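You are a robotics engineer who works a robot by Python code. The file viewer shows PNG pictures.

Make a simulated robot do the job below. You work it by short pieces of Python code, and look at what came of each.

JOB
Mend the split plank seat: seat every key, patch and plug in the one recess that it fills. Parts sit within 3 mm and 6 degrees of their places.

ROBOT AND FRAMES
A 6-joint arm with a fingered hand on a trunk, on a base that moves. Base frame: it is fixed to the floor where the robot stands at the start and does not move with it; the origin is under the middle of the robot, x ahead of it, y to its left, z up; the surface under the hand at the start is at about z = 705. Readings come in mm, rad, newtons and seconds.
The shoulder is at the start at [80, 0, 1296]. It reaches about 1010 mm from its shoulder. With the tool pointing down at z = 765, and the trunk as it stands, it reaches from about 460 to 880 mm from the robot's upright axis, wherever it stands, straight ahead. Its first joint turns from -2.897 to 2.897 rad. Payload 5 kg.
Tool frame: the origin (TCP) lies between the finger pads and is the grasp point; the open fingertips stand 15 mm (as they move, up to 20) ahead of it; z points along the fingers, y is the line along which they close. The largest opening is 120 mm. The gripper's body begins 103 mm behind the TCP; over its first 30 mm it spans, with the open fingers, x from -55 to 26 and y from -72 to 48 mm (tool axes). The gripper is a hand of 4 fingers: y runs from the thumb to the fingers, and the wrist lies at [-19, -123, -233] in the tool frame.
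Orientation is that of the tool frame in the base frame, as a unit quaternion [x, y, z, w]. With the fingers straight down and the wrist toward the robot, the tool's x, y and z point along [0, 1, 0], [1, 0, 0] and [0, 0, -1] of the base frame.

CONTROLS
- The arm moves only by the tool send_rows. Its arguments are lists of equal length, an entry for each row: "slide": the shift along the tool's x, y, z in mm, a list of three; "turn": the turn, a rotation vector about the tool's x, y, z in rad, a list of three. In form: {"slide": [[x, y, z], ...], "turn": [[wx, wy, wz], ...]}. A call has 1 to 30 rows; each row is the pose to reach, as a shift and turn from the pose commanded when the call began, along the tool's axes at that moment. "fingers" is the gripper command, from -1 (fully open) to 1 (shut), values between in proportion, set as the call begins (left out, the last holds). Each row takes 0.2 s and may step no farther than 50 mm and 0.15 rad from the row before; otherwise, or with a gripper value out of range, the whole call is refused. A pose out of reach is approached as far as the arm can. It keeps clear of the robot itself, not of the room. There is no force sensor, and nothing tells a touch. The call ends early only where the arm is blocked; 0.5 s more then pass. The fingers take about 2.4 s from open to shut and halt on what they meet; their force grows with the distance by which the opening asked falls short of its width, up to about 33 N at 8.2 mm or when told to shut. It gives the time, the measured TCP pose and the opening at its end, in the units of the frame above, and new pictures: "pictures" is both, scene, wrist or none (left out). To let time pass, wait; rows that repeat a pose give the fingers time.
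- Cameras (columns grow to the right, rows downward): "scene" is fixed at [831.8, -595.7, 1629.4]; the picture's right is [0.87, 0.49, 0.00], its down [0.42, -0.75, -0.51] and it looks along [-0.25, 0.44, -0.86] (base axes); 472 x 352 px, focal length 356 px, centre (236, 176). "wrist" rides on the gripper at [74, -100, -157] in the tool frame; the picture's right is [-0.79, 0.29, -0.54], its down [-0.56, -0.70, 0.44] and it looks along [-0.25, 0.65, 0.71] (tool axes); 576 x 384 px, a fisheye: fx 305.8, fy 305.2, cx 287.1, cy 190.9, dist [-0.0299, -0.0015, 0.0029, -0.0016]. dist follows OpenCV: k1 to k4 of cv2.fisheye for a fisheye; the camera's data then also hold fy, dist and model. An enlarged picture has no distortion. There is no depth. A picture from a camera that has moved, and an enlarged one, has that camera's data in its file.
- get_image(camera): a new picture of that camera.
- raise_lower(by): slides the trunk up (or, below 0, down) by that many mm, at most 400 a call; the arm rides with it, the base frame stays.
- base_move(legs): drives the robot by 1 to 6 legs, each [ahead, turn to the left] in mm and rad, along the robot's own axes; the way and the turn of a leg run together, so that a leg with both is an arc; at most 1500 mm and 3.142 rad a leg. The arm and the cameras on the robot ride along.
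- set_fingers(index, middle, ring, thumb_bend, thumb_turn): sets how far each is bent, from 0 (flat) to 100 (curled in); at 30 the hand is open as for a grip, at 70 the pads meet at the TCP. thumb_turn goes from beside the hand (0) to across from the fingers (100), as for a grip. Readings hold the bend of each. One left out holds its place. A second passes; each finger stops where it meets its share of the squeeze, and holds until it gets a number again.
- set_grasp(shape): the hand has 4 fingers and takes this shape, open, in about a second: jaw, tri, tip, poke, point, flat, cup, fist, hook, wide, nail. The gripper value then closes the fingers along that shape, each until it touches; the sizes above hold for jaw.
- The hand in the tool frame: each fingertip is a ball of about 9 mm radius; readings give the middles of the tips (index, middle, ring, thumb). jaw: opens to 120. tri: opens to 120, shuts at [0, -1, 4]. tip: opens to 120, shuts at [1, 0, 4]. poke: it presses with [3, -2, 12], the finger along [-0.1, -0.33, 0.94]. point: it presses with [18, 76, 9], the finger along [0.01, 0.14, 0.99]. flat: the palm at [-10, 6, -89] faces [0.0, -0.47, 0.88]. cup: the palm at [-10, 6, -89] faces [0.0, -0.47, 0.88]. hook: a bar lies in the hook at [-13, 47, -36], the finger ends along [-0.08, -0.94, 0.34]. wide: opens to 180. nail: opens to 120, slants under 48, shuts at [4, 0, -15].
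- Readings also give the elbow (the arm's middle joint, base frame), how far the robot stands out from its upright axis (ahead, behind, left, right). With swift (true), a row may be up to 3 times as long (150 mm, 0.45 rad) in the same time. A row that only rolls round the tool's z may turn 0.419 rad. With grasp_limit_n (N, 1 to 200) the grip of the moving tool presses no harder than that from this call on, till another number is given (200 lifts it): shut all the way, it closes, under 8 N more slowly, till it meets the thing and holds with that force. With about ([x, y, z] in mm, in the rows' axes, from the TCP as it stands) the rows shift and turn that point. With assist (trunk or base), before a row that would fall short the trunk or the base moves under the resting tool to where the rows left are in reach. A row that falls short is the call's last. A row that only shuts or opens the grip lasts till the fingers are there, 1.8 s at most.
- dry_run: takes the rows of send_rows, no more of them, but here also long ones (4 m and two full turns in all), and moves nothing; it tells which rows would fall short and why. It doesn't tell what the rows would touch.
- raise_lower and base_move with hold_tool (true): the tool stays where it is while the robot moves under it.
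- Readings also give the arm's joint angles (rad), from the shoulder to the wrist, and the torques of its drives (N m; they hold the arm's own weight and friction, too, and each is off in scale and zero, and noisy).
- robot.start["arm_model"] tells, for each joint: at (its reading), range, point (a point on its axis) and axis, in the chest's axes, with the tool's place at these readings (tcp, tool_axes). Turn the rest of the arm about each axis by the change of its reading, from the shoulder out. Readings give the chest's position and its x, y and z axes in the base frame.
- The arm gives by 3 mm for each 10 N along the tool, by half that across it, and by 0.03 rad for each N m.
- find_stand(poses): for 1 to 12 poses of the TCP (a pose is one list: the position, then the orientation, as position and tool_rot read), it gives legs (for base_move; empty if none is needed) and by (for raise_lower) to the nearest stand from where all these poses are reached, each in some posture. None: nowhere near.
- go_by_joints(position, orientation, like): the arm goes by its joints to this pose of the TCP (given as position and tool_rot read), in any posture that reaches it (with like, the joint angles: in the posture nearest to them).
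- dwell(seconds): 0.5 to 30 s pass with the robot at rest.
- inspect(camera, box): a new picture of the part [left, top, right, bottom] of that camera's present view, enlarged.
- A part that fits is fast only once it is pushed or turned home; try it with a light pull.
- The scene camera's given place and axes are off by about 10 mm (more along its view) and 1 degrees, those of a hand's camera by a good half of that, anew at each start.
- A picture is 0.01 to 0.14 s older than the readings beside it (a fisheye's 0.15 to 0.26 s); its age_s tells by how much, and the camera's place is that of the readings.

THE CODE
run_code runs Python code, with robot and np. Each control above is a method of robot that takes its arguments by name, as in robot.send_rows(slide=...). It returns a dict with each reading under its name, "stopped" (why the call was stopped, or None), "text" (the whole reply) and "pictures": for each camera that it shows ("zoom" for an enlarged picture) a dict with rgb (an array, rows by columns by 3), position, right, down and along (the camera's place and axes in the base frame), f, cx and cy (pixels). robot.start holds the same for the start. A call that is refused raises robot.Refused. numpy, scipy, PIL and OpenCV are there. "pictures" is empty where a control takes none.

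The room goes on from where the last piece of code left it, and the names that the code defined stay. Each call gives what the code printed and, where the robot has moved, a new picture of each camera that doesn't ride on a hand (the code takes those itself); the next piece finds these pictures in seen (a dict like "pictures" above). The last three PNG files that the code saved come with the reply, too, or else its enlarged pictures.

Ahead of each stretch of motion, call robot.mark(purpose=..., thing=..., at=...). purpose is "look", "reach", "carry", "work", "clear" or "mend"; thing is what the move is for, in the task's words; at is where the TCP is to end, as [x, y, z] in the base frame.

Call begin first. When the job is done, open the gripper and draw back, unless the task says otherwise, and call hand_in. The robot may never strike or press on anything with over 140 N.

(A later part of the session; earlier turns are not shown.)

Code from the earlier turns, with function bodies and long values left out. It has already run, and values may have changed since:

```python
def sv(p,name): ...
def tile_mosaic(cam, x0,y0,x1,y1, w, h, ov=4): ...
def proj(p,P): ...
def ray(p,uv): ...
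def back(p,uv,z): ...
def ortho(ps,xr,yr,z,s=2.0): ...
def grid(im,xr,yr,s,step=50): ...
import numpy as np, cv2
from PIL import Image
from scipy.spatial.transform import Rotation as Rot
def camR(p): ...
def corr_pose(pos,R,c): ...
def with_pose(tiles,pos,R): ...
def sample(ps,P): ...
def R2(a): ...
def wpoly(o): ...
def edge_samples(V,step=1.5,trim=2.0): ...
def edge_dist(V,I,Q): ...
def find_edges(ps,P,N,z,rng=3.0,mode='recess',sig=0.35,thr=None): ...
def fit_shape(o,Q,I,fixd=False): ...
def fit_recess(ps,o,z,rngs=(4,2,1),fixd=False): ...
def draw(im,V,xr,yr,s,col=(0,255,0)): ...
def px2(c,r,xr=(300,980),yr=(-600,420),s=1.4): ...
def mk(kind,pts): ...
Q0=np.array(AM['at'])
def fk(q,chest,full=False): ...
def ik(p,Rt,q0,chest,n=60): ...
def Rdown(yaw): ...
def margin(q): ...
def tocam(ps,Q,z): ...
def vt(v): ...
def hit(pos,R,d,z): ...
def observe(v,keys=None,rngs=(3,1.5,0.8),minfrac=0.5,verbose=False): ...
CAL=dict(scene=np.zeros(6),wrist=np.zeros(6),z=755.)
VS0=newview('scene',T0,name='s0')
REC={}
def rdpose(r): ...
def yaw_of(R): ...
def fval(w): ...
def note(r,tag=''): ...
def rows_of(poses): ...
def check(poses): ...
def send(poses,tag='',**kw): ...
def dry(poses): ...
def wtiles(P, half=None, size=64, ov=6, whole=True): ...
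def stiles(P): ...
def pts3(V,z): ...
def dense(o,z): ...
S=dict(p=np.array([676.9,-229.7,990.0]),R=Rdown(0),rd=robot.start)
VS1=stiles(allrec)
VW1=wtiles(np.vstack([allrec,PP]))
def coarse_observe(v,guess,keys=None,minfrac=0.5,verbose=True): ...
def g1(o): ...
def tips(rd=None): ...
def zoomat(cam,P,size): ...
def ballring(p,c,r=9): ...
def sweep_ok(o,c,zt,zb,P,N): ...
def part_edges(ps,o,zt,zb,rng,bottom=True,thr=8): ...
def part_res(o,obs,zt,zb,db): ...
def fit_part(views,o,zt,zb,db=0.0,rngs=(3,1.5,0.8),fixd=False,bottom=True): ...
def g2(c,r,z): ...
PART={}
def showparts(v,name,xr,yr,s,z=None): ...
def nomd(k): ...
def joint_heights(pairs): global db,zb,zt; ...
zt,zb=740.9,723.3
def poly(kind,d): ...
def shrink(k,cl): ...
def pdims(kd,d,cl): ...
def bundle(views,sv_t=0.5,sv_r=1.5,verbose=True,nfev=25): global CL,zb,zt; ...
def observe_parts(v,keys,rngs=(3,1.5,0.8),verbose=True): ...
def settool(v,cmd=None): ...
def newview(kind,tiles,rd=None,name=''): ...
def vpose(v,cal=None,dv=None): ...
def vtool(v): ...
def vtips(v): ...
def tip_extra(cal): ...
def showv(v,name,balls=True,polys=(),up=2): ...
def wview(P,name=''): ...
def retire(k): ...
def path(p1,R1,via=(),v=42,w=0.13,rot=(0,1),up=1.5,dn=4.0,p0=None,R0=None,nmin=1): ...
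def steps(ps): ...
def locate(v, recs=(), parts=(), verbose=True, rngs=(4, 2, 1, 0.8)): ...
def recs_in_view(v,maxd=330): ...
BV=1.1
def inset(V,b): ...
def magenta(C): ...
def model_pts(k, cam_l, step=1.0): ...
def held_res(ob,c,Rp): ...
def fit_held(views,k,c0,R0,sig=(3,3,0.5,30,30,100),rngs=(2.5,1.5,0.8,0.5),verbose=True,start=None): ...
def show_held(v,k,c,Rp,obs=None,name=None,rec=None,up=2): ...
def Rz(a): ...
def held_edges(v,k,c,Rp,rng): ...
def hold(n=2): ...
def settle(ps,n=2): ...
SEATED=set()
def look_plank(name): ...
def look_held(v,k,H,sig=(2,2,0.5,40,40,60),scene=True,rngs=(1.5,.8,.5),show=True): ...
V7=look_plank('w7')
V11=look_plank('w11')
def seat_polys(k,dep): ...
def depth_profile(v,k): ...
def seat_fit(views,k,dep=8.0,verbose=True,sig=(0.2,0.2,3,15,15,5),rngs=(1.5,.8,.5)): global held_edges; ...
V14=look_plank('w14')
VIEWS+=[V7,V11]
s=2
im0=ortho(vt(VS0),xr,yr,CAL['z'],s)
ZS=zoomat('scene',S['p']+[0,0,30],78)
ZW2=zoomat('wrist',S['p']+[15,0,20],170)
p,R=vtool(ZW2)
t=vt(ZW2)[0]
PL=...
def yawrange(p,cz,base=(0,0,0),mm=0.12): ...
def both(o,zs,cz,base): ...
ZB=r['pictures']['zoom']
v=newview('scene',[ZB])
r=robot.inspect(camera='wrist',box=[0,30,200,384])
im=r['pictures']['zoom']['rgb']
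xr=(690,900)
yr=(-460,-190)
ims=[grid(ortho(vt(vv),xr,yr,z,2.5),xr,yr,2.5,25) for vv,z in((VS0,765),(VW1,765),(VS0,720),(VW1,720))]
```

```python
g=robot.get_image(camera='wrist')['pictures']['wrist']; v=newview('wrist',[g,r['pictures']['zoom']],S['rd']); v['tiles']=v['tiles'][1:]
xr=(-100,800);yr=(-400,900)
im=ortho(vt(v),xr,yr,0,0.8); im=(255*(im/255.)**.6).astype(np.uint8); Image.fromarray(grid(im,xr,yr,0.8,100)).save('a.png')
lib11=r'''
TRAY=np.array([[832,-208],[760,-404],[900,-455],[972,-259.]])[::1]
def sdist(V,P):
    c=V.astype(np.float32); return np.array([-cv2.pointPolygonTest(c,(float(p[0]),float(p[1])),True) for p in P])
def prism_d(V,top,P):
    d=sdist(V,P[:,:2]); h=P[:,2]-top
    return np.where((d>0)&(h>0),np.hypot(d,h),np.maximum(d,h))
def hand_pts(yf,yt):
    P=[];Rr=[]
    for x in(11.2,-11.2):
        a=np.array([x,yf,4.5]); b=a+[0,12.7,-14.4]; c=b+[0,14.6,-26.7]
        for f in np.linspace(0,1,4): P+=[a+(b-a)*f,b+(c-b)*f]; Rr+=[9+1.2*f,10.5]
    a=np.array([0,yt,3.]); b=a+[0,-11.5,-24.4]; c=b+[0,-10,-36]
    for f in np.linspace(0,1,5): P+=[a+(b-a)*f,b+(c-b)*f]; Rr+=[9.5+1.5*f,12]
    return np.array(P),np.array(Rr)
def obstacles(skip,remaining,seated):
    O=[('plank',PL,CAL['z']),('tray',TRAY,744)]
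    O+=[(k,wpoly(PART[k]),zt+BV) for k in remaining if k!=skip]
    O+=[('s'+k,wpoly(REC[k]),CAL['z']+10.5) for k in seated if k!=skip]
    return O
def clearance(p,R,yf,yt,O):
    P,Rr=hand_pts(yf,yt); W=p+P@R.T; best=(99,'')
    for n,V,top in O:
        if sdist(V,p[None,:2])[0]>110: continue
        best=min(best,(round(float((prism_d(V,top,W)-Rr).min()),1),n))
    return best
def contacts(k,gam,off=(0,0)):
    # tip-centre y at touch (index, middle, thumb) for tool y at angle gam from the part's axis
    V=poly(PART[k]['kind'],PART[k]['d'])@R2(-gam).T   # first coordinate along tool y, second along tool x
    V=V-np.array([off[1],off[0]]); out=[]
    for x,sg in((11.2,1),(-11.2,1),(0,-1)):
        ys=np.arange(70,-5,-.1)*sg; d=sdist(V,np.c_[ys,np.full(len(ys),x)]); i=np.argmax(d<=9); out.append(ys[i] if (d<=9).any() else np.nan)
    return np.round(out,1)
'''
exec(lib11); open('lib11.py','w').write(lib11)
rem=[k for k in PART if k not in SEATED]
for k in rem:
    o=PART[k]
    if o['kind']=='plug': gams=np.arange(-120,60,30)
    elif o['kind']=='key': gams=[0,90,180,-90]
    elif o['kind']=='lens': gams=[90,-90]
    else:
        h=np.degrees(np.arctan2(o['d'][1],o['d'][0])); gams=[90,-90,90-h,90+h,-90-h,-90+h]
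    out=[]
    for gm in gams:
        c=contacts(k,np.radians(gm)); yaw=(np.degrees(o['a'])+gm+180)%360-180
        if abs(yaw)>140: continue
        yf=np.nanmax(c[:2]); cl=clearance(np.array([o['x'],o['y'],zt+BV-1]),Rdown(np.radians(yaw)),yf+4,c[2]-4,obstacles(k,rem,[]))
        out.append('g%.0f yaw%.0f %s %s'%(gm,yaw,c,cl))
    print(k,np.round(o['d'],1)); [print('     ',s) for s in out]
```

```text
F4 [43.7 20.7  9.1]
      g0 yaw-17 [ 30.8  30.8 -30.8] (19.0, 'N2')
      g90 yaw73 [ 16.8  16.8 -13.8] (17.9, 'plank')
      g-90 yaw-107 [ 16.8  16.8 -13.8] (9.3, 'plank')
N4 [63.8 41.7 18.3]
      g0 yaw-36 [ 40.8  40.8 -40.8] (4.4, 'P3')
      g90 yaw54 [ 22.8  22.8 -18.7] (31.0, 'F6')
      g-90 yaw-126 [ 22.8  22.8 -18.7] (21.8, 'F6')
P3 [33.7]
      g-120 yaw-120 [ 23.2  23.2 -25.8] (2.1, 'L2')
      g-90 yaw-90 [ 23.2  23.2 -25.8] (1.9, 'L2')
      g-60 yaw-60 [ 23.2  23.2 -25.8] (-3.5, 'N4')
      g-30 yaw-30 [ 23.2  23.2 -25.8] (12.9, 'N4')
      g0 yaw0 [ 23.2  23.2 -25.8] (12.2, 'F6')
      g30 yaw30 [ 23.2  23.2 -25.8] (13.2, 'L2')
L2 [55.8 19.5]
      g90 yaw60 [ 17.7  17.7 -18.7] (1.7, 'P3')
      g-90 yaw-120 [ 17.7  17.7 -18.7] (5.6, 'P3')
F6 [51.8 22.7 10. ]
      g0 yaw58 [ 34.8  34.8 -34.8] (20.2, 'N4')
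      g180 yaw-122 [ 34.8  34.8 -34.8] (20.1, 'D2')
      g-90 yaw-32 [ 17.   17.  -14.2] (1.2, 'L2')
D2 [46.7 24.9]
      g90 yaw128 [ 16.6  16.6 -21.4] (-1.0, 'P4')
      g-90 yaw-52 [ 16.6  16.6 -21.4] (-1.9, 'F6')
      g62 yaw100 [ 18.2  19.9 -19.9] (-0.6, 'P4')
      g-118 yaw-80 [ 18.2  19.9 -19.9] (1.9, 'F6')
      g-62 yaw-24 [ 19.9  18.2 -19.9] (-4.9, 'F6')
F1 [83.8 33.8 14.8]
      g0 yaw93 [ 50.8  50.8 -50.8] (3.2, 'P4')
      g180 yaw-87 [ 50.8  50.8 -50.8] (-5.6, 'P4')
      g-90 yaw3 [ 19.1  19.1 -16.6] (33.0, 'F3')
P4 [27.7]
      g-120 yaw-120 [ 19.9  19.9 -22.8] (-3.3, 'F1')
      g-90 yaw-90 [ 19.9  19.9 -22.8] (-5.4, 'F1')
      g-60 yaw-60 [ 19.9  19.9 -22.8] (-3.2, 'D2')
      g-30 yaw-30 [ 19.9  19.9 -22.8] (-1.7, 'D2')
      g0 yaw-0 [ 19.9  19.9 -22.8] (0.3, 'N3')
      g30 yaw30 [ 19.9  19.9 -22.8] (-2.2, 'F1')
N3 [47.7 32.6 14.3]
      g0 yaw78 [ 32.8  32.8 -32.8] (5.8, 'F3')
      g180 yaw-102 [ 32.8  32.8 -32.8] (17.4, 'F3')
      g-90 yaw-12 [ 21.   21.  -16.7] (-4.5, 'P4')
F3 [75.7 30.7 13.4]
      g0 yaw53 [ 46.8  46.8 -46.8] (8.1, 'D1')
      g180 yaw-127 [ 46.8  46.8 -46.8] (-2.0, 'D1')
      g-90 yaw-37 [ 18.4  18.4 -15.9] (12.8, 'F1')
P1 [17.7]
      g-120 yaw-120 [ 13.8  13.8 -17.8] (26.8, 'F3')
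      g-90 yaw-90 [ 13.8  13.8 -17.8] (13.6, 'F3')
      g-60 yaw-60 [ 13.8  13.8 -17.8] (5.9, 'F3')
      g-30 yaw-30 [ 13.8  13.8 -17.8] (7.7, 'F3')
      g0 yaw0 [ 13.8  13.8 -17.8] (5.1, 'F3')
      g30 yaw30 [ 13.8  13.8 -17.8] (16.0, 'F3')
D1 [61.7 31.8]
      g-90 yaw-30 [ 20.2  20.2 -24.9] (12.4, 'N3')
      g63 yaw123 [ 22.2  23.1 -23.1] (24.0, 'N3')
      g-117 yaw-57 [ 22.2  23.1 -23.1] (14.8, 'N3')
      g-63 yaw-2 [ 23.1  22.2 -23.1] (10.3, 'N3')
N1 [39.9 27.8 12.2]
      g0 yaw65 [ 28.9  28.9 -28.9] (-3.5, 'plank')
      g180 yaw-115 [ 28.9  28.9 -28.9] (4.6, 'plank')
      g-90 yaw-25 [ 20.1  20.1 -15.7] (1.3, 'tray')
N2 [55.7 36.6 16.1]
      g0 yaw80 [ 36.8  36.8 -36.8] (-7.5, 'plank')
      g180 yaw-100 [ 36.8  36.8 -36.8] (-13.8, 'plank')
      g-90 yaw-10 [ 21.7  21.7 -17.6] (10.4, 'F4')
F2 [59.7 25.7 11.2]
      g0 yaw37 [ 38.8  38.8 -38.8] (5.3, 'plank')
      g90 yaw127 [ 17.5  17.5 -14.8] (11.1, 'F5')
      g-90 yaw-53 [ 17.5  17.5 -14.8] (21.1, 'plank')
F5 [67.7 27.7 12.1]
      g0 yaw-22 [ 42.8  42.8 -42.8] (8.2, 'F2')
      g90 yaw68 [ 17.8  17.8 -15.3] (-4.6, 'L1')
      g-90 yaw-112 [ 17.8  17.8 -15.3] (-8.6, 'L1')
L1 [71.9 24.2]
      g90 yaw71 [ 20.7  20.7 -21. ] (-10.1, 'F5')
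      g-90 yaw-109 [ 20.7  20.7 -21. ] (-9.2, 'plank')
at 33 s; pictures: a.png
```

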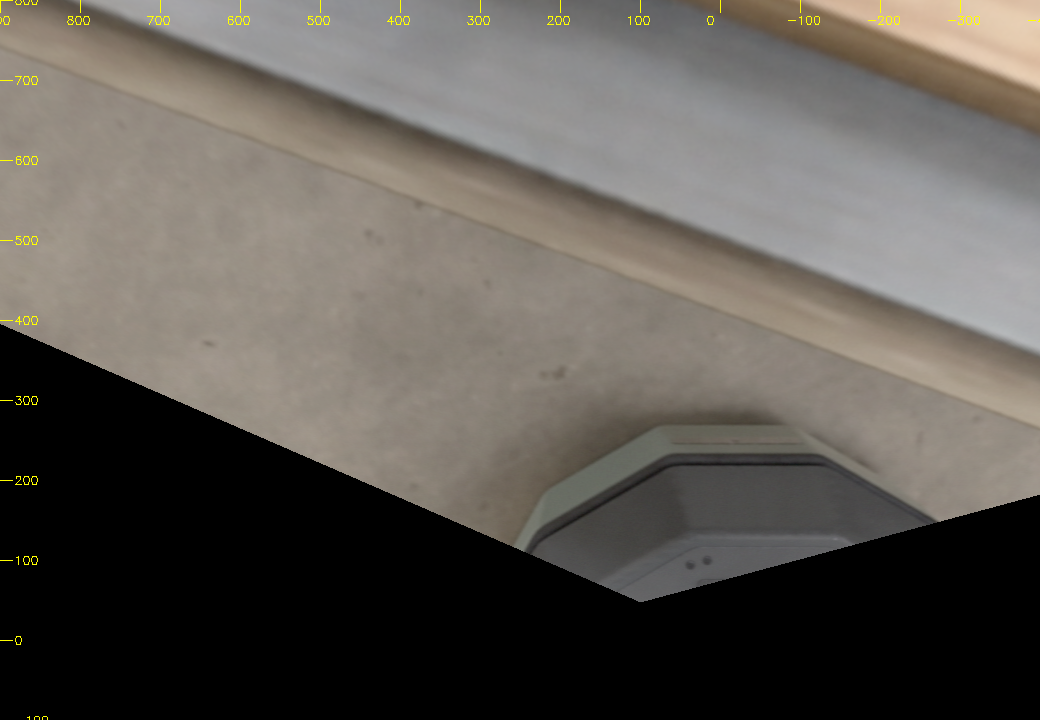

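```python
lib12=r'''
OFFS=np.array([0.0,-0.6,0.2])   # tool minus commanded pose, at rest
HELD={}
def Rx(a): return Rot.from_rotvec([a,0,0]).as_matrix()
def remaining(): return [k for k in PART if k not in SEATED]
def grasp(k,gam,offx=0.,slack=4.5,depth=4.4):
    o=PART[k]; c=contacts(k,np.radians(gam),(offx,0)); yf=np.nanmean(c[:2]); yt=c[2]
    yaw=o['a']+np.radians(gam); R0=Rdown(yaw); R=R0@Rx(-1.6/(yf-yt))
    mid=np.array([o['x'],o['y'],zt+BV-depth])+R0@np.array([offx,(yf+yt)/2,0])
    p=mid-R@np.array([0,-0.8,3.8]); half=(np.nanmax(c[:2])-yt)/2+slack
    return dict(k=k,gam=gam,p=p,R=R,w=2*(half-9),half=half,c=c,yaw=yaw)
def path_clear(ps,half,O,held=None,p0=None):
    best=(99,'',0); L=[(S['p'],S['R'])]+list(ps)
    for i in range(1,len(L)):
        for f in(.5,1):
            p=L[i-1][0]*(1-f)+L[i][0]*f; R=L[i][1]
            if i>1 or f==1: best=min(best,clearance(p,R,half,-half,O)+(i,))
    return best
def part_clear(ps,k,H,O):
    V=edge_samples(poly(PART[k]['kind'],PART[k]['d']),6,0.01)[0]; P=pts3(V,-(zt-zb)/2); out=[]
    for p,R in ps:
        W=p+(H[0]+P@H[1].T)@R.T; out.append(min((round(float(prism_d(Vv,top,W).min()),1),n) for n,Vv,top in O))
    return out
def reach_path(G,zc=802,v=44,lift=None):
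    t=G['p']-OFFS; s=S['p']
    via=[np.r_[s[:2],max(zc,s[2]+5)],np.r_[t[:2],zc+4],t+[0,0,28]]
    return path(t,G['R'],via=via,v=v,w=0.135,rot=(0.03,0.88),up=2,dn=6)
def look_any(name,skip=None,maxd=330):
    g=robot.get_image(camera='wrist')['pictures']['wrist']; v=newview('wrist',[g],S['rd']); v['full']=g; gp=vt(v)[0]
    def vis(P):
        uv=proj(gp,P); ins=(uv[:,0]>4)&(uv[:,0]<572)&(uv[:,1]>4)&(uv[:,1]<380)&(np.hypot(uv[:,0]-287,uv[:,1]-191)<318)
        hid=np.array([cv2.pointPolygonTest(HANDMASK,(float(a),float(b)),False)>0 for a,b in uv])
        return np.mean(ins&~hid)>0.8 and np.linalg.norm(P.mean(0)[:2]-gp['position'][:2])<maxd
    rk=[k for k in REC if k not in SEATED and k!=skip and vis(dense(REC[k],CAL['z']))]
    pk=[k for k in remaining() if k!=skip and vis(dense(PART[k],zt))]
    P=[dense(REC[k],CAL['z']) for k in rk]+[dense(PART[k],z) for k in pk for z in(zt,zb)]
    if not P: v['name']=name; print('no landmarks'); return v
    v=wview(np.vstack(P),name); locate(v,rk,pk); return v
HANDMASK=np.array([[375,90],[420,84],[576,135],[576,360],[520,345],[455,240],[345,312],[300,312],[258,295],[258,240],[265,205],[305,150]],np.float32)
def look_mat(v,k,sig=(3,3,0.15,8,8,60),rngs=(2.5,1.5,.8,.5),name='a.png'):
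    o=PART[k]; c0=np.array([o['x'],o['y'],(zt+zb)/2]); sz=int(max(70,max(o['d'])*1.5+35))
    Z=zoomat('wrist',c0,sz); Z['dv']=v['dv']
    c,Rp,obs=fit_held([Z],k,c0,Rz(o['a']),sig=sig,rngs=rngs); p,R=vtool(v); H=(R.T@(c-p),R.T@Rp)
    print('  in tool',np.round(H[0],2),'tilt',np.round(Rp[:2,2]*1000))
    if name:
        a=show_held(Z,k,c,Rp,obs); im=np.zeros((1152,1152+576,3),np.uint8); im[:,:1152]=a; im[:384,1152:]=v['full']['rgb']
        Image.fromarray(cv2.resize(im,None,fx=.7,fy=.7,interpolation=cv2.INTER_AREA)).save(name)
    return c,Rp,H
NAMES={k:('%s (%.0f mm)'%(dict(key='key',plug='plug',lens='boat patch',dia='diamond patch')[o['kind']],o['d'][0])) for k,o in PART.items()}
'''
exec(lib12); open('lib12.py','w').write(lib12)
G=grasp('N4',0); print(G)
ps=settle(reach_path(G),1); print(steps(ps),check(ps)); print(path_clear(ps[1:],G['half'],obstacles(None,remaining(),SEATED-{'P2'})))
print(np.round([p for p,R in ps]))
```

```text
{'k': 'N4', 'gam': 0, 'p': array([ 627.21295553, -401.32975391,  739.49150064]), 'R': array([[ 0.58567925,  0.81038711,  0.01589198],
       [ 0.81054291, -0.58556667, -0.01148317],
       [ 0.        ,  0.01960659, -0.99980777]]), 'w': np.float64(72.6), 'half': np.float64(45.3), 'c': array([ 40.8,  40.8, -40.8]), 'yaw': np.float64(-0.6257178220206552)}
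[10.6 32.7 43.7 43.7 43.7 43.7 43.7 43.7 43.7 43.7 43.7 42.6 36.4 26.4
 16.4  6.9  1.1  0. ] {'margin': np.float64(0.58), 'err': np.float64(0.0), 'elbow': 904, 'dq': np.float64(0.1), 'q': array([ 0.67,  0.45,  0.  ,  1.31,  0.03, -1.09, -0.05])}
(3.5, 'N4', 15)
[[ 635.  102.  778.]
 [ 635.   72.  789.]
 [ 634.   29.  796.]
 [ 633.  -15.  800.]
 [ 633.  -58.  802.]
 [ 632. -102.  803.]
 [ 631. -146.  804.]
 [ 631. -190.  804.]
 [ 630. -233.  804.]
 [ 629. -277.  803.]
 [ 628. -321.  802.]
 [ 628. -363.  798.]
 [ 627. -398.  790.]
 [ 627. -401.  764.]
 [ 627. -401.  747.]
 [ 627. -401.  740.]
 [ 627. -401.  739.]
 [ 627. -401.  739.]]
at 33 s; pictures: none, as the robot has not moved
```

```python
def reach_path(G,zc=802,v=44,rise=14):
    t=G['p']-OFFS; s=S['p']
    via=[s+[0,0,rise],np.r_[s[:2],max(zc,s[2]+rise+5)],np.r_[t[:2],zc+8],t+[0,0,40]]
    return path(t,G['R'],via=via,v=v,w=0.135,rot=(0.04,0.88),up=3,dn=8)
ps=settle(reach_path(G),1); print(steps(ps),check(ps)); print(np.round([p for p,R in ps[:4]+ps[-8:]]))
robot.mark(purpose='reach',thing=NAMES['N4'],at=list(G['p']))
r=send(ps,'reach',fingers=fval(G['w'])); print(r['fingertips'])
V=look_any('n4a','N4'); c,Rp,H=look_mat(V,'N4')
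```

```text
[ 7.4 19.3 36.5 43.8 43.8 43.8 43.8 43.8 43.8 43.8 43.8 43.1 39.6 33.4
 25.2 17.8 10.2  4.1  0.6  0. ] {'margin': np.float64(0.57), 'err': np.float64(0.0), 'elbow': 904, 'dq': np.float64(0.09), 'q': array([ 0.67,  0.45,  0.  ,  1.31,  0.03, -1.09, -0.05])}
[[ 635.  108.  776.]
 [ 635.  103.  795.]
 [ 635.   67.  799.]
 [ 634.   23.  802.]
 [ 628. -366.  803.]
 [ 627. -399.  797.]
 [ 627. -401.  772.]
 [ 627. -401.  754.]
 [ 627. -401.  744.]
 [ 627. -401.  740.]
 [ 627. -401.  739.]
 [ 627. -401.  739.]]
reach t=37.1 pos [ 625.6 -401.6  740.2] err [-1.6 -0.9  0.9] [2. 4. 0.] w 72.0 stop None
[[11.9, 45.2, 5.6], [-11.7, 45.7, 5.3], [-33.5, -8.2, -66.1], [-0.4, -47.0, 3.5]]
loc [] ['D2', 'N1'] dv [ 0.1 -0.9 -0.7 -0.  -2.   0.7] sd [0.26 0.23 0.13 3.47 3.16 2.08] mad 0.06 
   tool-cmd [-1.17 -2.22  0.53] [0.9 1.1 1.8]
held N4 d [-0.06 -0.34 -0.07  2.52 -2.77  0.48] sd [0.08 0.12 0.14 3.71 3.64 2.23]
     wrist n 229 of 335 [(0, 88, 0.18), (1, 50, 0.03), (2, 75, 0.05), (3, 16, 0.08)] mad 0.08
  in tool [ 1.7  -0.75  9.88] tilt [-3. -3.]
at 37 s; pictures: scene, a.png
```

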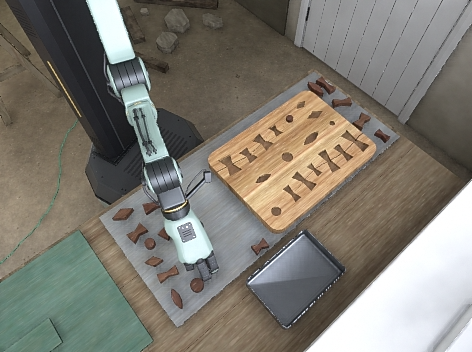

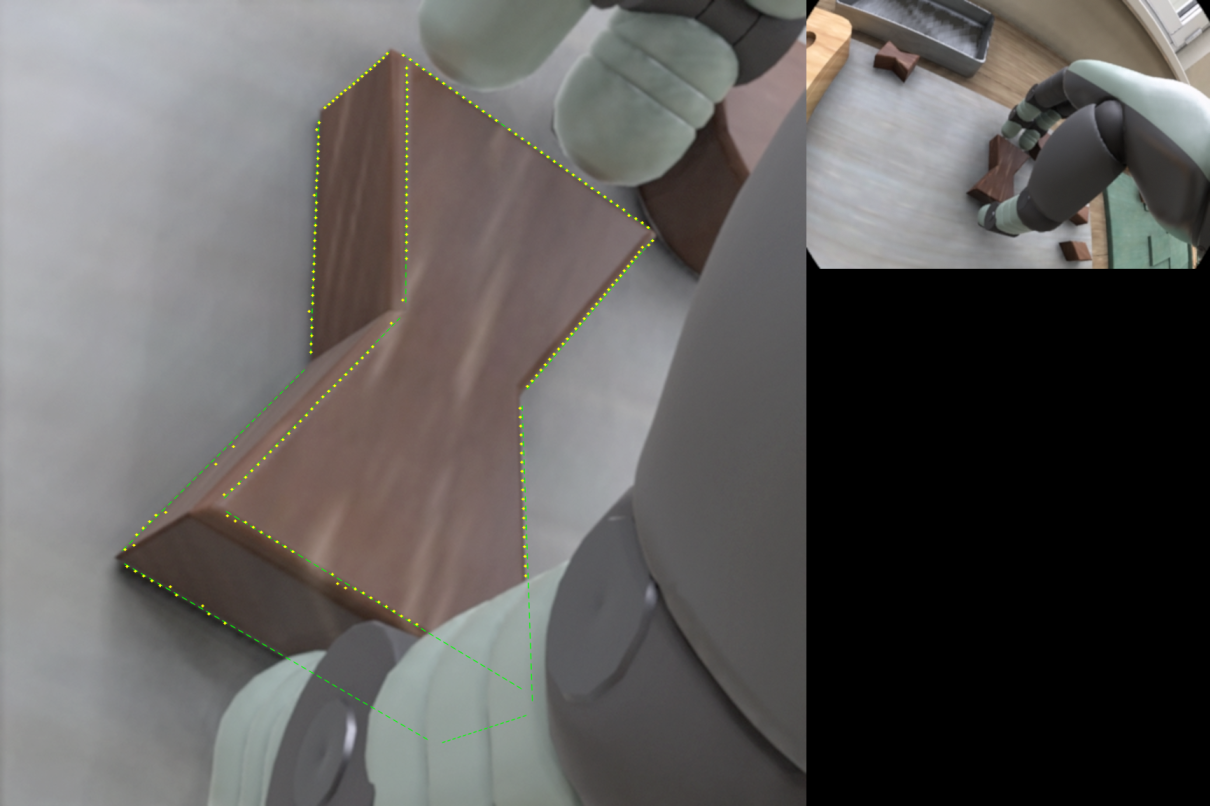

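```python
Zcal=zoomat('wrist',c,130); Zcal['dv']=V['dv']; Vn4=V; cN4=(c,Rp)
r=send(hold(1),'grip',fingers=1,grasp_limit_n=8); print(r['fingertips'])
V=look_any('n4b','N4'); c,Rp,H=look_mat(V,'N4',sig=(3,3,0.2,15,15,60))
```

```text
grip t=38.6 pos [ 625.8 -401.7  739.9] err [-1.4 -1.   0.6] [-0.  3.  0.] w 59.2 stop None
[[10.6, 37.8, 4.8], [-11.1, 38.1, 5.3], [-33.2, -8.4, -73.6], [0.8, -39.5, 2.9]]
loc [] ['D2', 'N1'] dv [-1.1 -0.1 -1.2  0.  -1.9  0.2] sd [0.26 0.23 0.13 3.46 3.15 2.1 ] mad 0.06 
   tool-cmd [-2.15 -1.57 -0.3 ] [-0.1  0.6  1.3]
held N4 d [-1.85  0.52 -0.14 -1.55 -5.25  7.9 ] sd [0.09 0.15 0.18 4.56 4.42 2.27]
     wrist n 214 of 335 [(0, 84, 0.13), (1, 54, 0.03), (2, 60, 0.03), (3, 16, 0.14)] mad 0.10
  in tool [ 1.38 -1.53  9.1 ] tilt [-5.  2.]
at 39 s; pictures: scene, a.png
```

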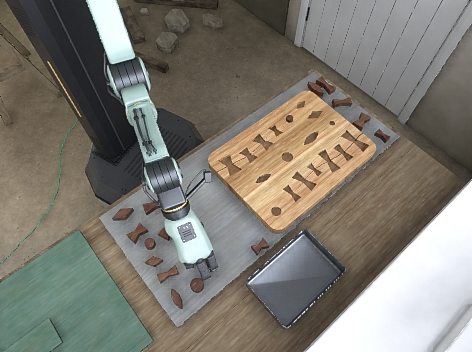

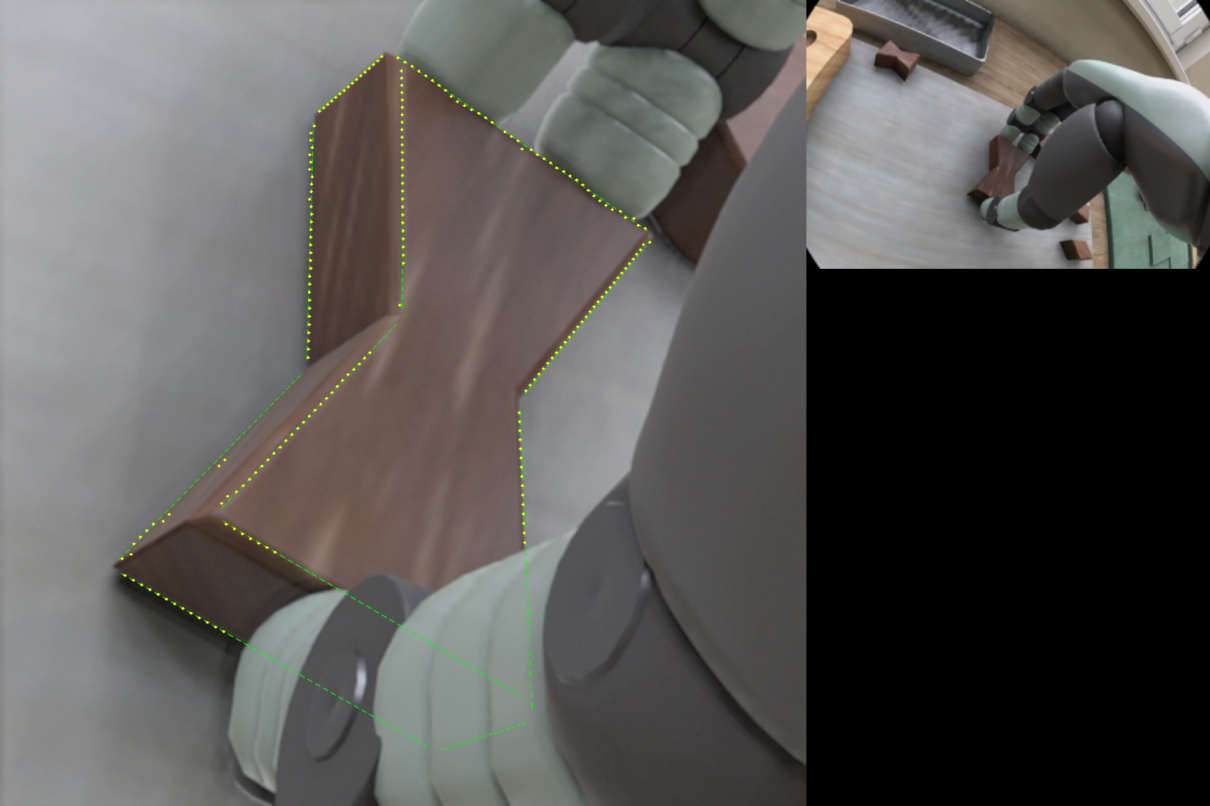

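```python
lib13=r'''
def place_pose(k,H,gap,yaw_near):
    o=REC[k]; best=None
    for a in([o['a'],o['a']+np.pi] if o['kind']!='plug' else [yaw_near-yaw_of(H[1].T)]):
        Rp=Rz(a); R=Rp@H[1].T; d=abs((yaw_of(R)-yaw_near+np.pi)%(2*np.pi)-np.pi)
        if best is None or d<best[0]: best=(d,Rp,R)
    d,Rp,R=best; c=np.array([o['x'],o['y'],CAL['z']+gap+(zt-zb)/2]); return c-R@H[0],R
def carry_path(k,H,yaw_near,gap=3.2,zc=806,v=44):
    p,R=place_pose(k,H,gap,np.radians(yaw_near)); t=p-OFFS; R=Rot.from_rotvec([-.0015,-.0008,-.0018]).as_matrix()@R; s=S['p']
    via=[s+[0,0,30],np.r_[s[:2],zc],np.r_[t[:2],zc+6],t+[0,0,18]]
    return path(t,R,via=via,v=v,w=0.135,rot=(0.05,0.9),up=3,dn=8)
def look_held(v,k,H,sig=(2,2,0.5,40,40,60),scene=True,rngs=(1.5,.8,.5),name='a.png',inside=False):
    global held_edges
    p,R=vtool(v); c0,R0=p+R@H[0],R@H[1]; o=REC[k]
    sz=int(max(70,max(PART[k]['d'])*1.5+35))
    ZW=zoomat('wrist',c0,sz); ZW['dv']=v['dv']; ZS=zoomat('scene',c0,int(max(40,sz*.42)))
    he=held_edges
    def he2(v,k,c,Rp,rng):
        ob=he(v,k,c,Rp,rng)
        if inside:
            m=(c+ob['P']@Rp.T)[:,2]>CAL['z']+1.0
            for q in('P','E','Q','K'): ob[q]=ob[q][m]
        if len(ob['P']): ob['Q']=ob['Q']+ob['E']*(0.15 if v['kind']=='scene' else 0.06)
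        return ob
    held_edges=he2; res=[]
    try:
        c,Rp,obs=fit_held([ZW],k,c0,R0,sig=sig,rngs=rngs); res.append((c,Rp))
        if scene:
            c2,Rp2,obs=fit_held([ZW,ZS],k,c0,R0,sig=sig,rngs=rngs[-2:],start=np.r_[c-c0,Rot.from_matrix(Rp@R0.T).as_rotvec()*1000]); res.append((c2,Rp2))
    finally: held_edges=he
    for cc,RR in res:
        b=cc+RR@[0,0,-(zt-zb)/2]; da=(np.arctan2(RR[1,0],RR[0,0])-o['a']+np.pi/2)%np.pi-np.pi/2
        zc=(b+pts3(poly(o['kind'],PART[k]['d']),0)@RR.T)[:,2]-CAL['z']
        print('  bottom-recess',np.round(b-[o['x'],o['y'],CAL['z']],2),'tilt',np.round(RR[:2,2]*1000),'yaw mrad %.1f'%(da*1000),'corners z %.1f..%.1f'%(zc.min(),zc.max()),'in tool',np.round(R.T@(cc-p),2))
    if name:
        a=show_held(ZW,k,*res[-1],obs,None,k); b=show_held(ZS,k,*res[-1],obs,None,k)
        im=np.zeros((1152,1152+944,3),np.uint8); im[:,:1152]=a; im[:704,1152:]=b; im[720:1104,1152:1152+576]=v['full']['rgb']
        Image.fromarray(cv2.resize(im,None,fx=.7,fy=.7,interpolation=cv2.INTER_AREA)).save(name)
    return res
def aligned_cmd(k,c,Rp,depth):
    # commanded pose that puts the part level in its recess, bottom at `depth` under the rim
    o=REC[k]; a=np.arctan2(Rp[1,0],Rp[0,0]); da=0 if o['kind']=='plug' else (a-o['a']+np.pi/2)%np.pi-np.pi/2
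    D=Rz(a-da)@Rp.T; cn=np.array([o['x'],o['y'],CAL['z']-depth+(zt-zb)/2])
    return cn+D@(S['p']-c),D@S['R']
def mixR(Ra,Rb,f): return Rot.from_rotvec(Rot.from_matrix(Rb@Ra.T).as_rotvec()*f).as_matrix()@Ra
'''
exec(lib13); open('lib13.py','w').write(lib13)
k='N4'; ps=settle(carry_path(k,H,-26),2); print(steps(ps),check(ps)); O=obstacles(k,remaining(),SEATED); print(part_clear(ps,k,H,O)); print(path_clear(ps,39,O))
robot.mark(purpose='carry',thing=NAMES[k],at=list(ps[-1][0]+[0,0,-7]))
r=send(ps,'carry'); print(r['fingertips'])
V=look_any('n4c',k); res=look_held(V,k,H)
```

```text
[ 7.1 21.2 31.3 42.3 42.4 42.4 41.8 38.4 32.5 25.  16.4  9.9  4.   0.6
  0.   0. ] {'margin': np.float64(0.49), 'err': np.float64(0.0), 'elbow': 889, 'dq': np.float64(0.14), 'q': array([ 0.26,  0.01,  0.  ,  2.01, -0.14, -1.38,  0.19])}
[(21.4, 'P3'), (23.4, 'P3'), (50.7, 'P3'), (75.5, 'F1'), (68.9, 'F1'), (59.6, 'plank'), (40.9, 'plank'), (39.0, 'plank'), (37.7, 'plank'), (33.6, 'plank'), (17.4, 'plank'), (7.5, 'plank'), (3.5, 'plank'), (2.9, 'plank'), (2.9, 'plank'), (2.9, 'plank')]
(8.0, 'plank', 14)
carry t=42.0 pos [ 556.7 -135.2  772.7] err [ 1.3 -2.  -0.7] [ 2. -2.  5.] w 59.5 stop None
[[10.5, 38.2, 3.1], [-11.1, 38.1, 5.3], [-33.4, -5.4, -78.4], [0.8, -39.5, 2.9]]
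loc ['F4', 'F5', 'F6', 'N1', 'N2', 'N3', 'P3', 'P4', 'L1', 'L2'] ['F3'] dv [-1.  -0.7 -0.9 -0.4 -0.8 -0.2] sd [0.04 0.03 0.06 0.17 0.22 0.17] mad 0.04 
   tool-cmd [ 0.5  -2.51 -1.69] [ 1.1 -3.3  2.8]
held N4 d [-0.04  0.29 -0.11 11.64 -8.41  0.94] sd [0.15 0.24 0.31 5.29 4.37 2.54]
     wrist n 186 of 335 [(0, 79, 0.01), (1, 27, -0.08), (2, 64, 0.01), (3, 16, 0.04)] mad 0.04
held N4 d [-0.18  0.41  0.08 12.48 -7.04  1.8 ] sd [0.06 0.07 0.1  4.4  3.39 1.7 ]
     wrist n 182 of 335 [(0, 79, 0.05), (1, 26, -0.13), (2, 61, 0.04), (3, 16, 0.04)] mad 0.06
     scene n 17 of 234 [(1, 17, 0.01)] mad 0.07
  bottom-recess [ 0.61 -1.51  1.21] tilt [-12. -11.] yaw mrad 1.9 corners z 0.7..1.7 in tool [ 1.63 -1.7   9.2 ]
  bottom-recess [ 0.46 -1.39  1.39] tilt [-11. -12.] yaw mrad 2.8 corners z 0.9..1.9 in tool [ 1.67 -1.87  9.01]
at 42 s; pictures: scene, a.png
```

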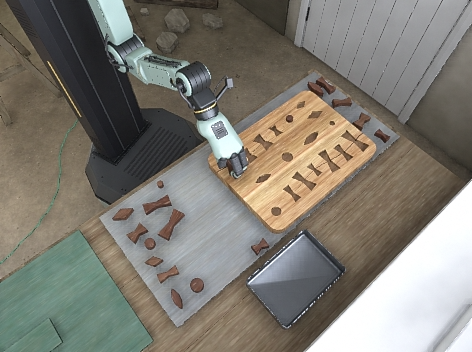

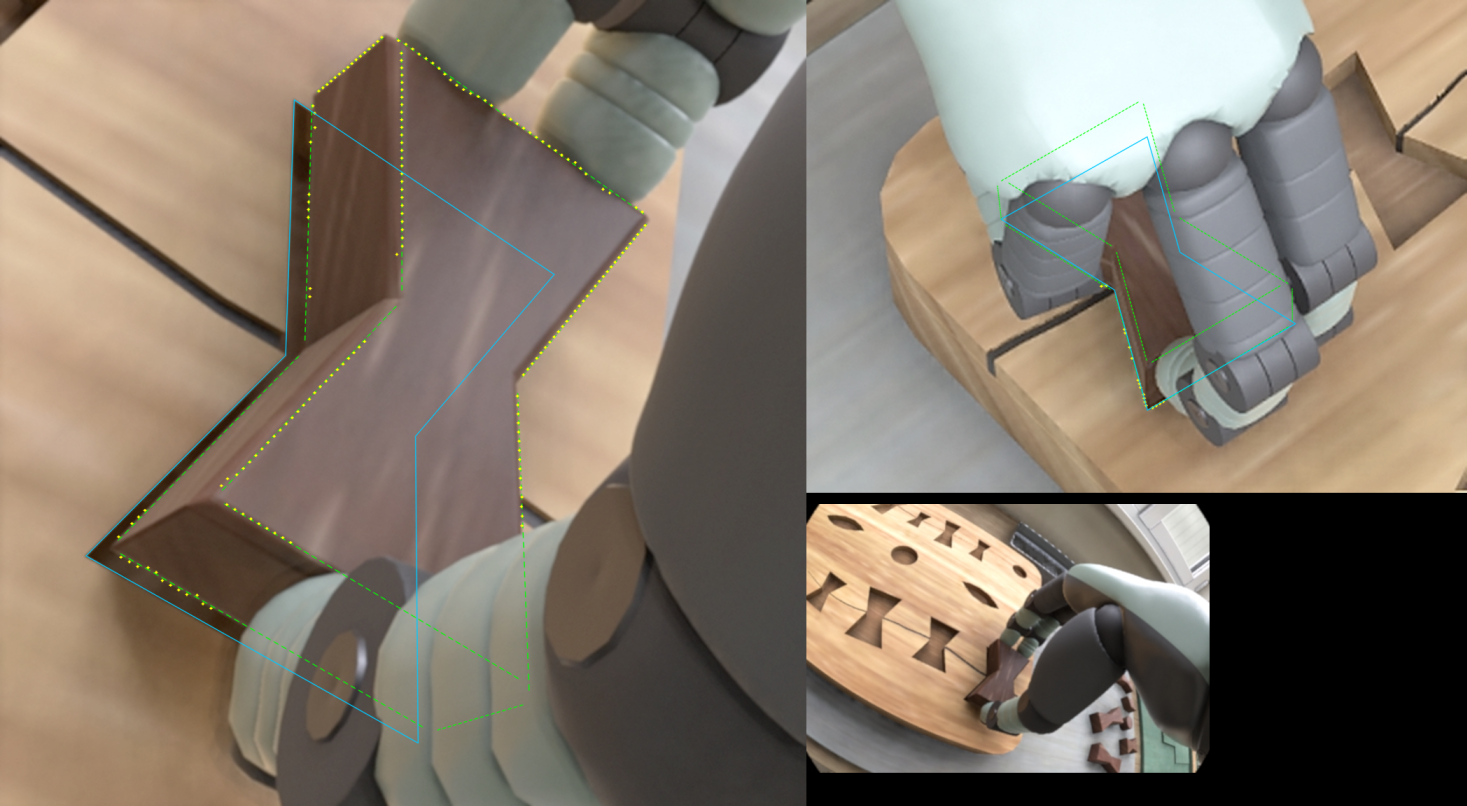

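```python
c,Rp=res[-1]; p,R=vtool(V); H=(R.T@(c-p),R.T@Rp)
pt,Rt=aligned_cmd(k,c,Rp,-1.2); print(pt-S['p'],Rot.from_matrix(Rt@S['R'].T).as_rotvec()*1000)
ps=settle([(S['p']+(pt-S['p'])*f,mixR(S['R'],Rt,f)) for f in(.4,.8,1)],2)
r=send(ps,'align')
V=look_any('n4d',k); res=look_held(V,k,H)
```

```text
[-0.23654613  1.63096753 -0.19876678] [-12.10962551  11.13266567  -2.80860646]
align t=43.1 pos [ 555.3 -132.5  773.1] err [ 0.2 -0.9 -0.1] [-2. -2.  5.] w 59.5 stop None
loc ['F4', 'F5', 'F6', 'N1', 'N2', 'N3', 'P3', 'P4', 'L1', 'L2'] ['F3'] dv [-0.1 -1.1 -0.  -1.3 -1.2  1.2] sd [0.04 0.03 0.06 0.18 0.22 0.17] mad 0.04 
   tool-cmd [-0.05 -1.77 -0.2 ] [-2.8 -3.   5.4]
held N4 d [ 0.02  0.09 -0.02  5.16 -1.01 -0.03] sd [0.14 0.21 0.3  4.74 4.39 2.21]
     wrist n 213 of 335 [(0, 83, 0.02), (1, 52, -0.02), (2, 62, 0.03), (3, 16, 0.09)] mad 0.04
held N4 d [ 0.09 -0.02 -0.15  4.17 -1.21  0.19] sd [0.06 0.08 0.11 4.49 3.41 1.71]
     wrist n 209 of 335 [(0, 81, 0.01), (1, 51, -0.03), (2, 61, 0.02), (3, 16, 0.07)] mad 0.04
     scene n 11 of 234 [(1, 11, 0.01)] mad 0.05
  bottom-recess [-0.51  0.82  2.63] tilt [-1. -1.] yaw mrad 2.5 corners z 2.6..2.7 in tool [ 1.75 -1.89  9.03]
  bottom-recess [-0.44  0.7   2.5 ] tilt [-1. -0.] yaw mrad 2.7 corners z 2.5..2.5 in tool [ 1.69 -1.79  9.16]
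at 43 s; pictures: scene, a.png
```

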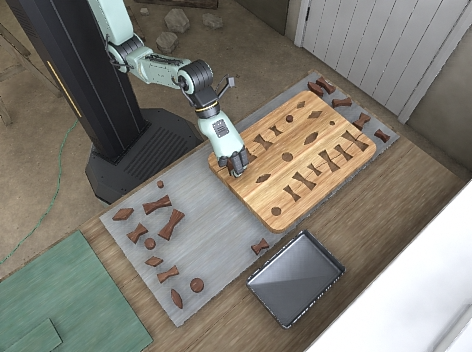

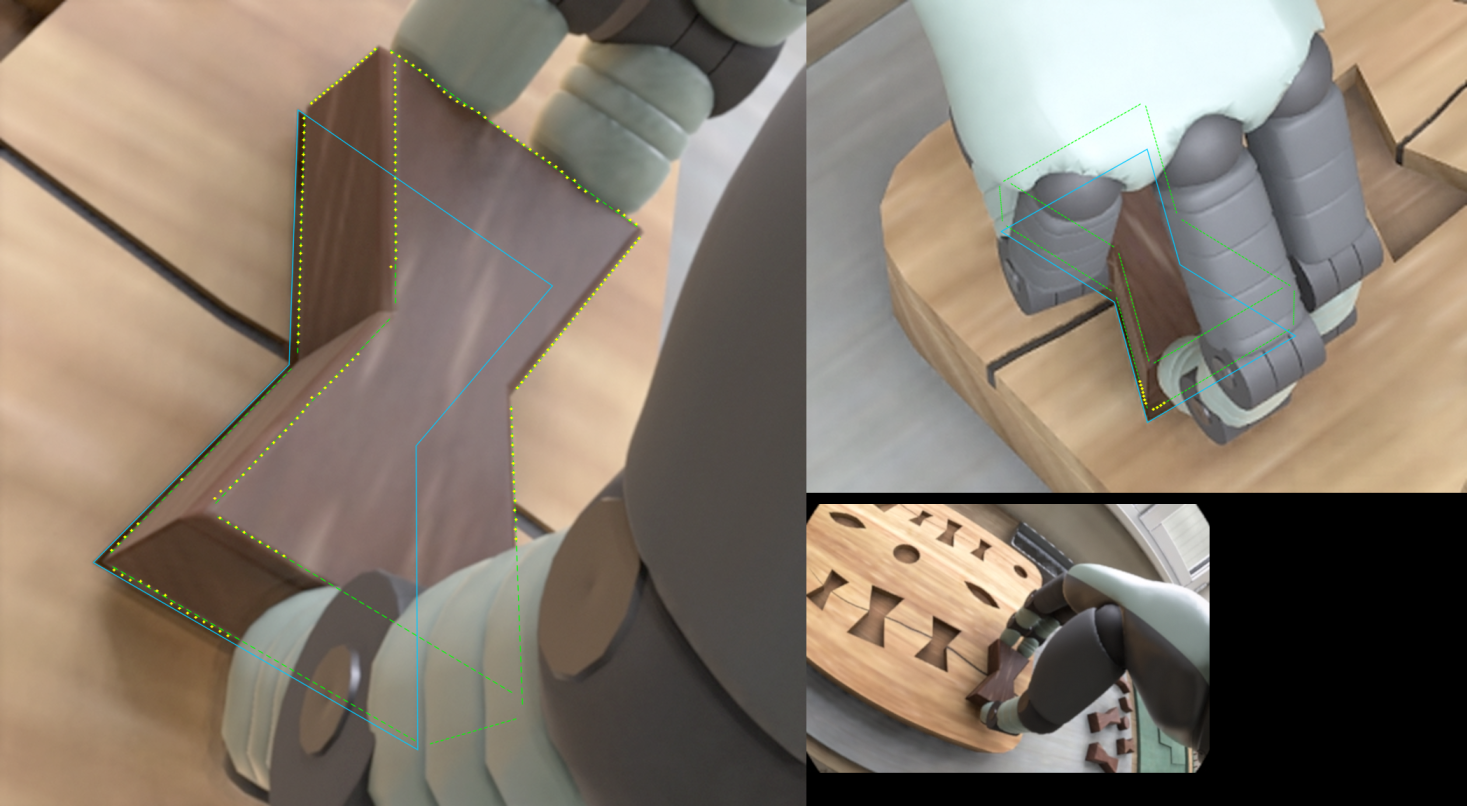

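```python
for i in range(2):
    r=robot.dwell(seconds=0.6); note(r,'dwell'); V=look_any('n4e%d'%i,k)
res=look_held(V,k,H,name=None)
```

```text
dwell t=43.7 pos [ 555.5 -132.7  773.1] err [ 0.4 -1.1 -0.1] [-2. -2.  5.] w 59.5 stop None
loc ['F4', 'F5', 'F6', 'N1', 'N2', 'N3', 'P3', 'P4', 'L1', 'L2'] ['F3'] dv [-0.4 -0.6 -0.3 -0.9 -1.2  1.4] sd [0.04 0.03 0.06 0.18 0.22 0.17] mad 0.04 
   tool-cmd [-0.18 -1.56 -0.48] [-2.2 -3.   5.6]
dwell t=44.3 pos [ 555.5 -132.7  773.1] err [ 0.4 -1.1 -0.1] [-2. -2.  5.] w 59.5 stop None
loc ['F4', 'F5', 'F6', 'N1', 'N2', 'N3', 'P3', 'P4', 'L1', 'L2'] ['F3'] dv [-0.4 -0.7 -0.3 -1.  -1.3  1.4] sd [0.04 0.03 0.06 0.18 0.22 0.17] mad 0.04 
   tool-cmd [-0.15 -1.55 -0.45] [-2.3 -3.1  5.6]
held N4 d [  0.14   0.47   0.08   4.92  -2.86 -19.77] sd [0.14 0.22 0.3  5.16 4.56 2.17]
     wrist n 208 of 335 [(0, 79, 0.03), (1, 51, -0.12), (2, 62, 0.03), (3, 16, 0.11)] mad 0.05
held N4 d [ 2.000e-02  6.100e-01  3.300e-01  3.150e+00  2.400e-01 -2.095e+01] sd [0.06 0.08 0.12 4.59 3.74 1.77]
     wrist n 207 of 335 [(0, 79, 0.08), (1, 51, -0.01), (2, 61, 0.04), (3, 16, 0.08)] mad 0.08
     scene n 13 of 234 [(1, 13, 0.01)] mad 0.07
  bottom-recess [-0.46  1.43  2.48] tilt [-3. -1.] yaw mrad -17.1 corners z 2.4..2.6 in tool [ 2.15 -1.95  8.92]
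  bottom-recess [-0.61  1.55  2.73] tilt [0. 0.] yaw mrad -18.2 corners z 2.7..2.7 in tool [ 2.21 -2.12  8.67]
at 44 s; pictures: scene, 673_zoom.png, 675_zoom.png, 676_zoom.png
```

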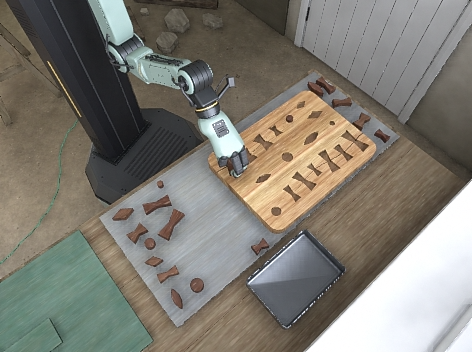

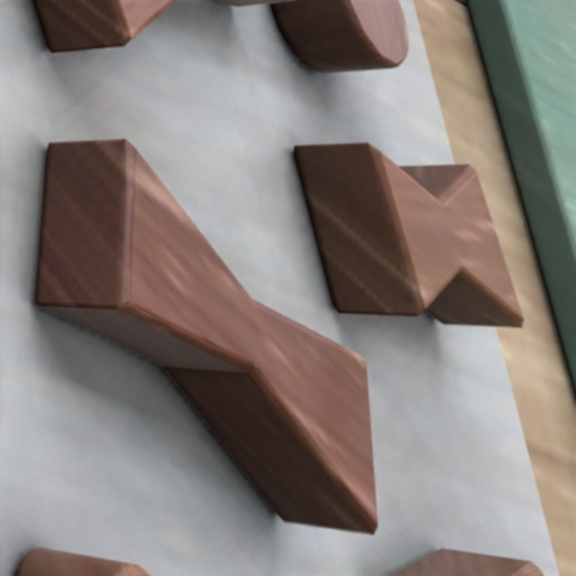

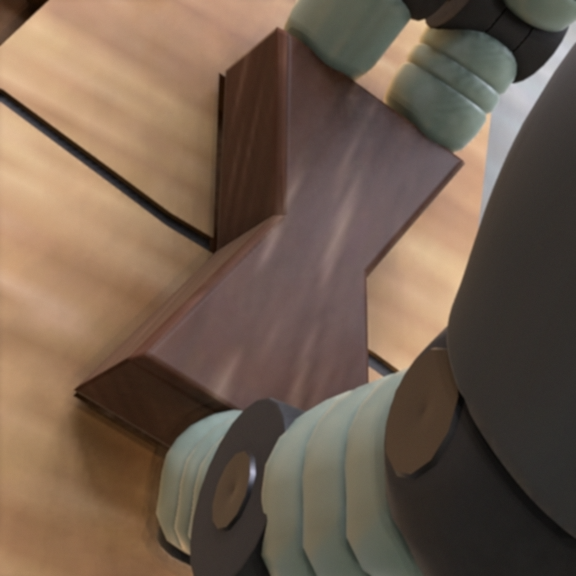

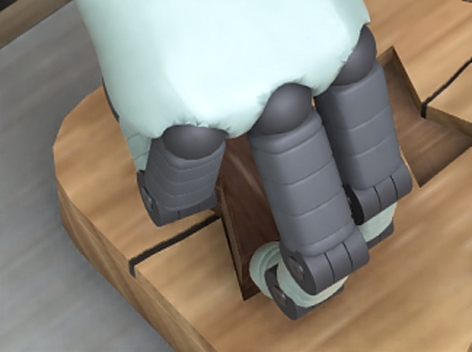

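```python
def avg(res):
    if len(res)==1: return res[0]
    return (res[0][0]+res[1][0])/2,mixR(res[0][1],res[1][1],.5)
c,Rp=avg(res); p,R=vtool(V); H=(R.T@(c-p),R.T@Rp)
gap=c[2]-(zt-zb)/2-CAL['z']
pt,Rt=aligned_cmd(k,c,Rp,0); print(pt-S['p'],Rot.from_matrix(Rt@S['R'].T).as_rotvec()*1000)
s=S['p'].copy(); ps=[]
for f,z in((.35,gap-.2),(.75,gap-.6),(1,1.4),(1,0.7),(1,0),(1,-.7),(1,-1.3),(1,-1.6),(1,-1.6),(1,-1.6)):
    ps.append((np.r_[s[:2]+(pt-s)[:2]*f,pt[2]+z],mixR(S['R'],Rt,f)))
r=send(ps,'insert'); print(r['fingertips'])
V=look_any('n4f',k); res=look_held(V,k,H,inside=True)
```

```text
[ 0.57639997 -1.4610023  -2.60672327] [-0.62227626  1.08317504 17.63695484]
insert t=46.5 pos [ 556.5 -134.1  768.7] err [ 0.8 -1.1 -0.3] [-1. -3. -6.] w 59.3 stop None
[[10.5, 38.2, 3.1], [-11.5, 38.3, 5.1], [-33.4, -5.4, -78.4], [0.8, -39.8, 2.2]]
loc ['F4', 'F5', 'F6', 'N1', 'N2', 'N3', 'P3', 'P4', 'L1', 'L2'] ['F3'] dv [-0.9 -0.4 -0.4 -0.  -0.5  1.7] sd [0.04 0.03 0.06 0.17 0.22 0.17] mad 0.04 
   tool-cmd [-0.45 -1.44  0.61] [-1.2 -4.1 -3.7]
held N4 d [ 0.1  -0.94 -0.24  0.96  1.43 20.33] sd [0.18 0.28 0.34 5.58 3.95 2.04]
     wrist n 157 of 335 [(0, 82, 0.02), (2, 60, 0.02), (3, 15, 0.06)] mad 0.04
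held N4 d [ 0.09 -0.92 -0.22  1.54  1.47 20.23] sd [0.18 0.29 0.34 5.71 3.94 2.05]
     wrist n 156 of 335 [(0, 81, 0.02), (2, 60, 0.02), (3, 15, 0.06)] mad 0.04
  bottom-recess [-0.2  -0.8  -0.77] tilt [ 0. -2.] yaw mrad 11.0 corners z -0.8..-0.7 in tool [ 1.38 -1.53  9.05]
  bottom-recess [-0.21 -0.77 -0.75] tilt [ 1. -3.] yaw mrad 10.9 corners z -0.8..-0.7 in tool [ 1.39 -1.55  9.04]
at 47 s; pictures: scene, a.png
```

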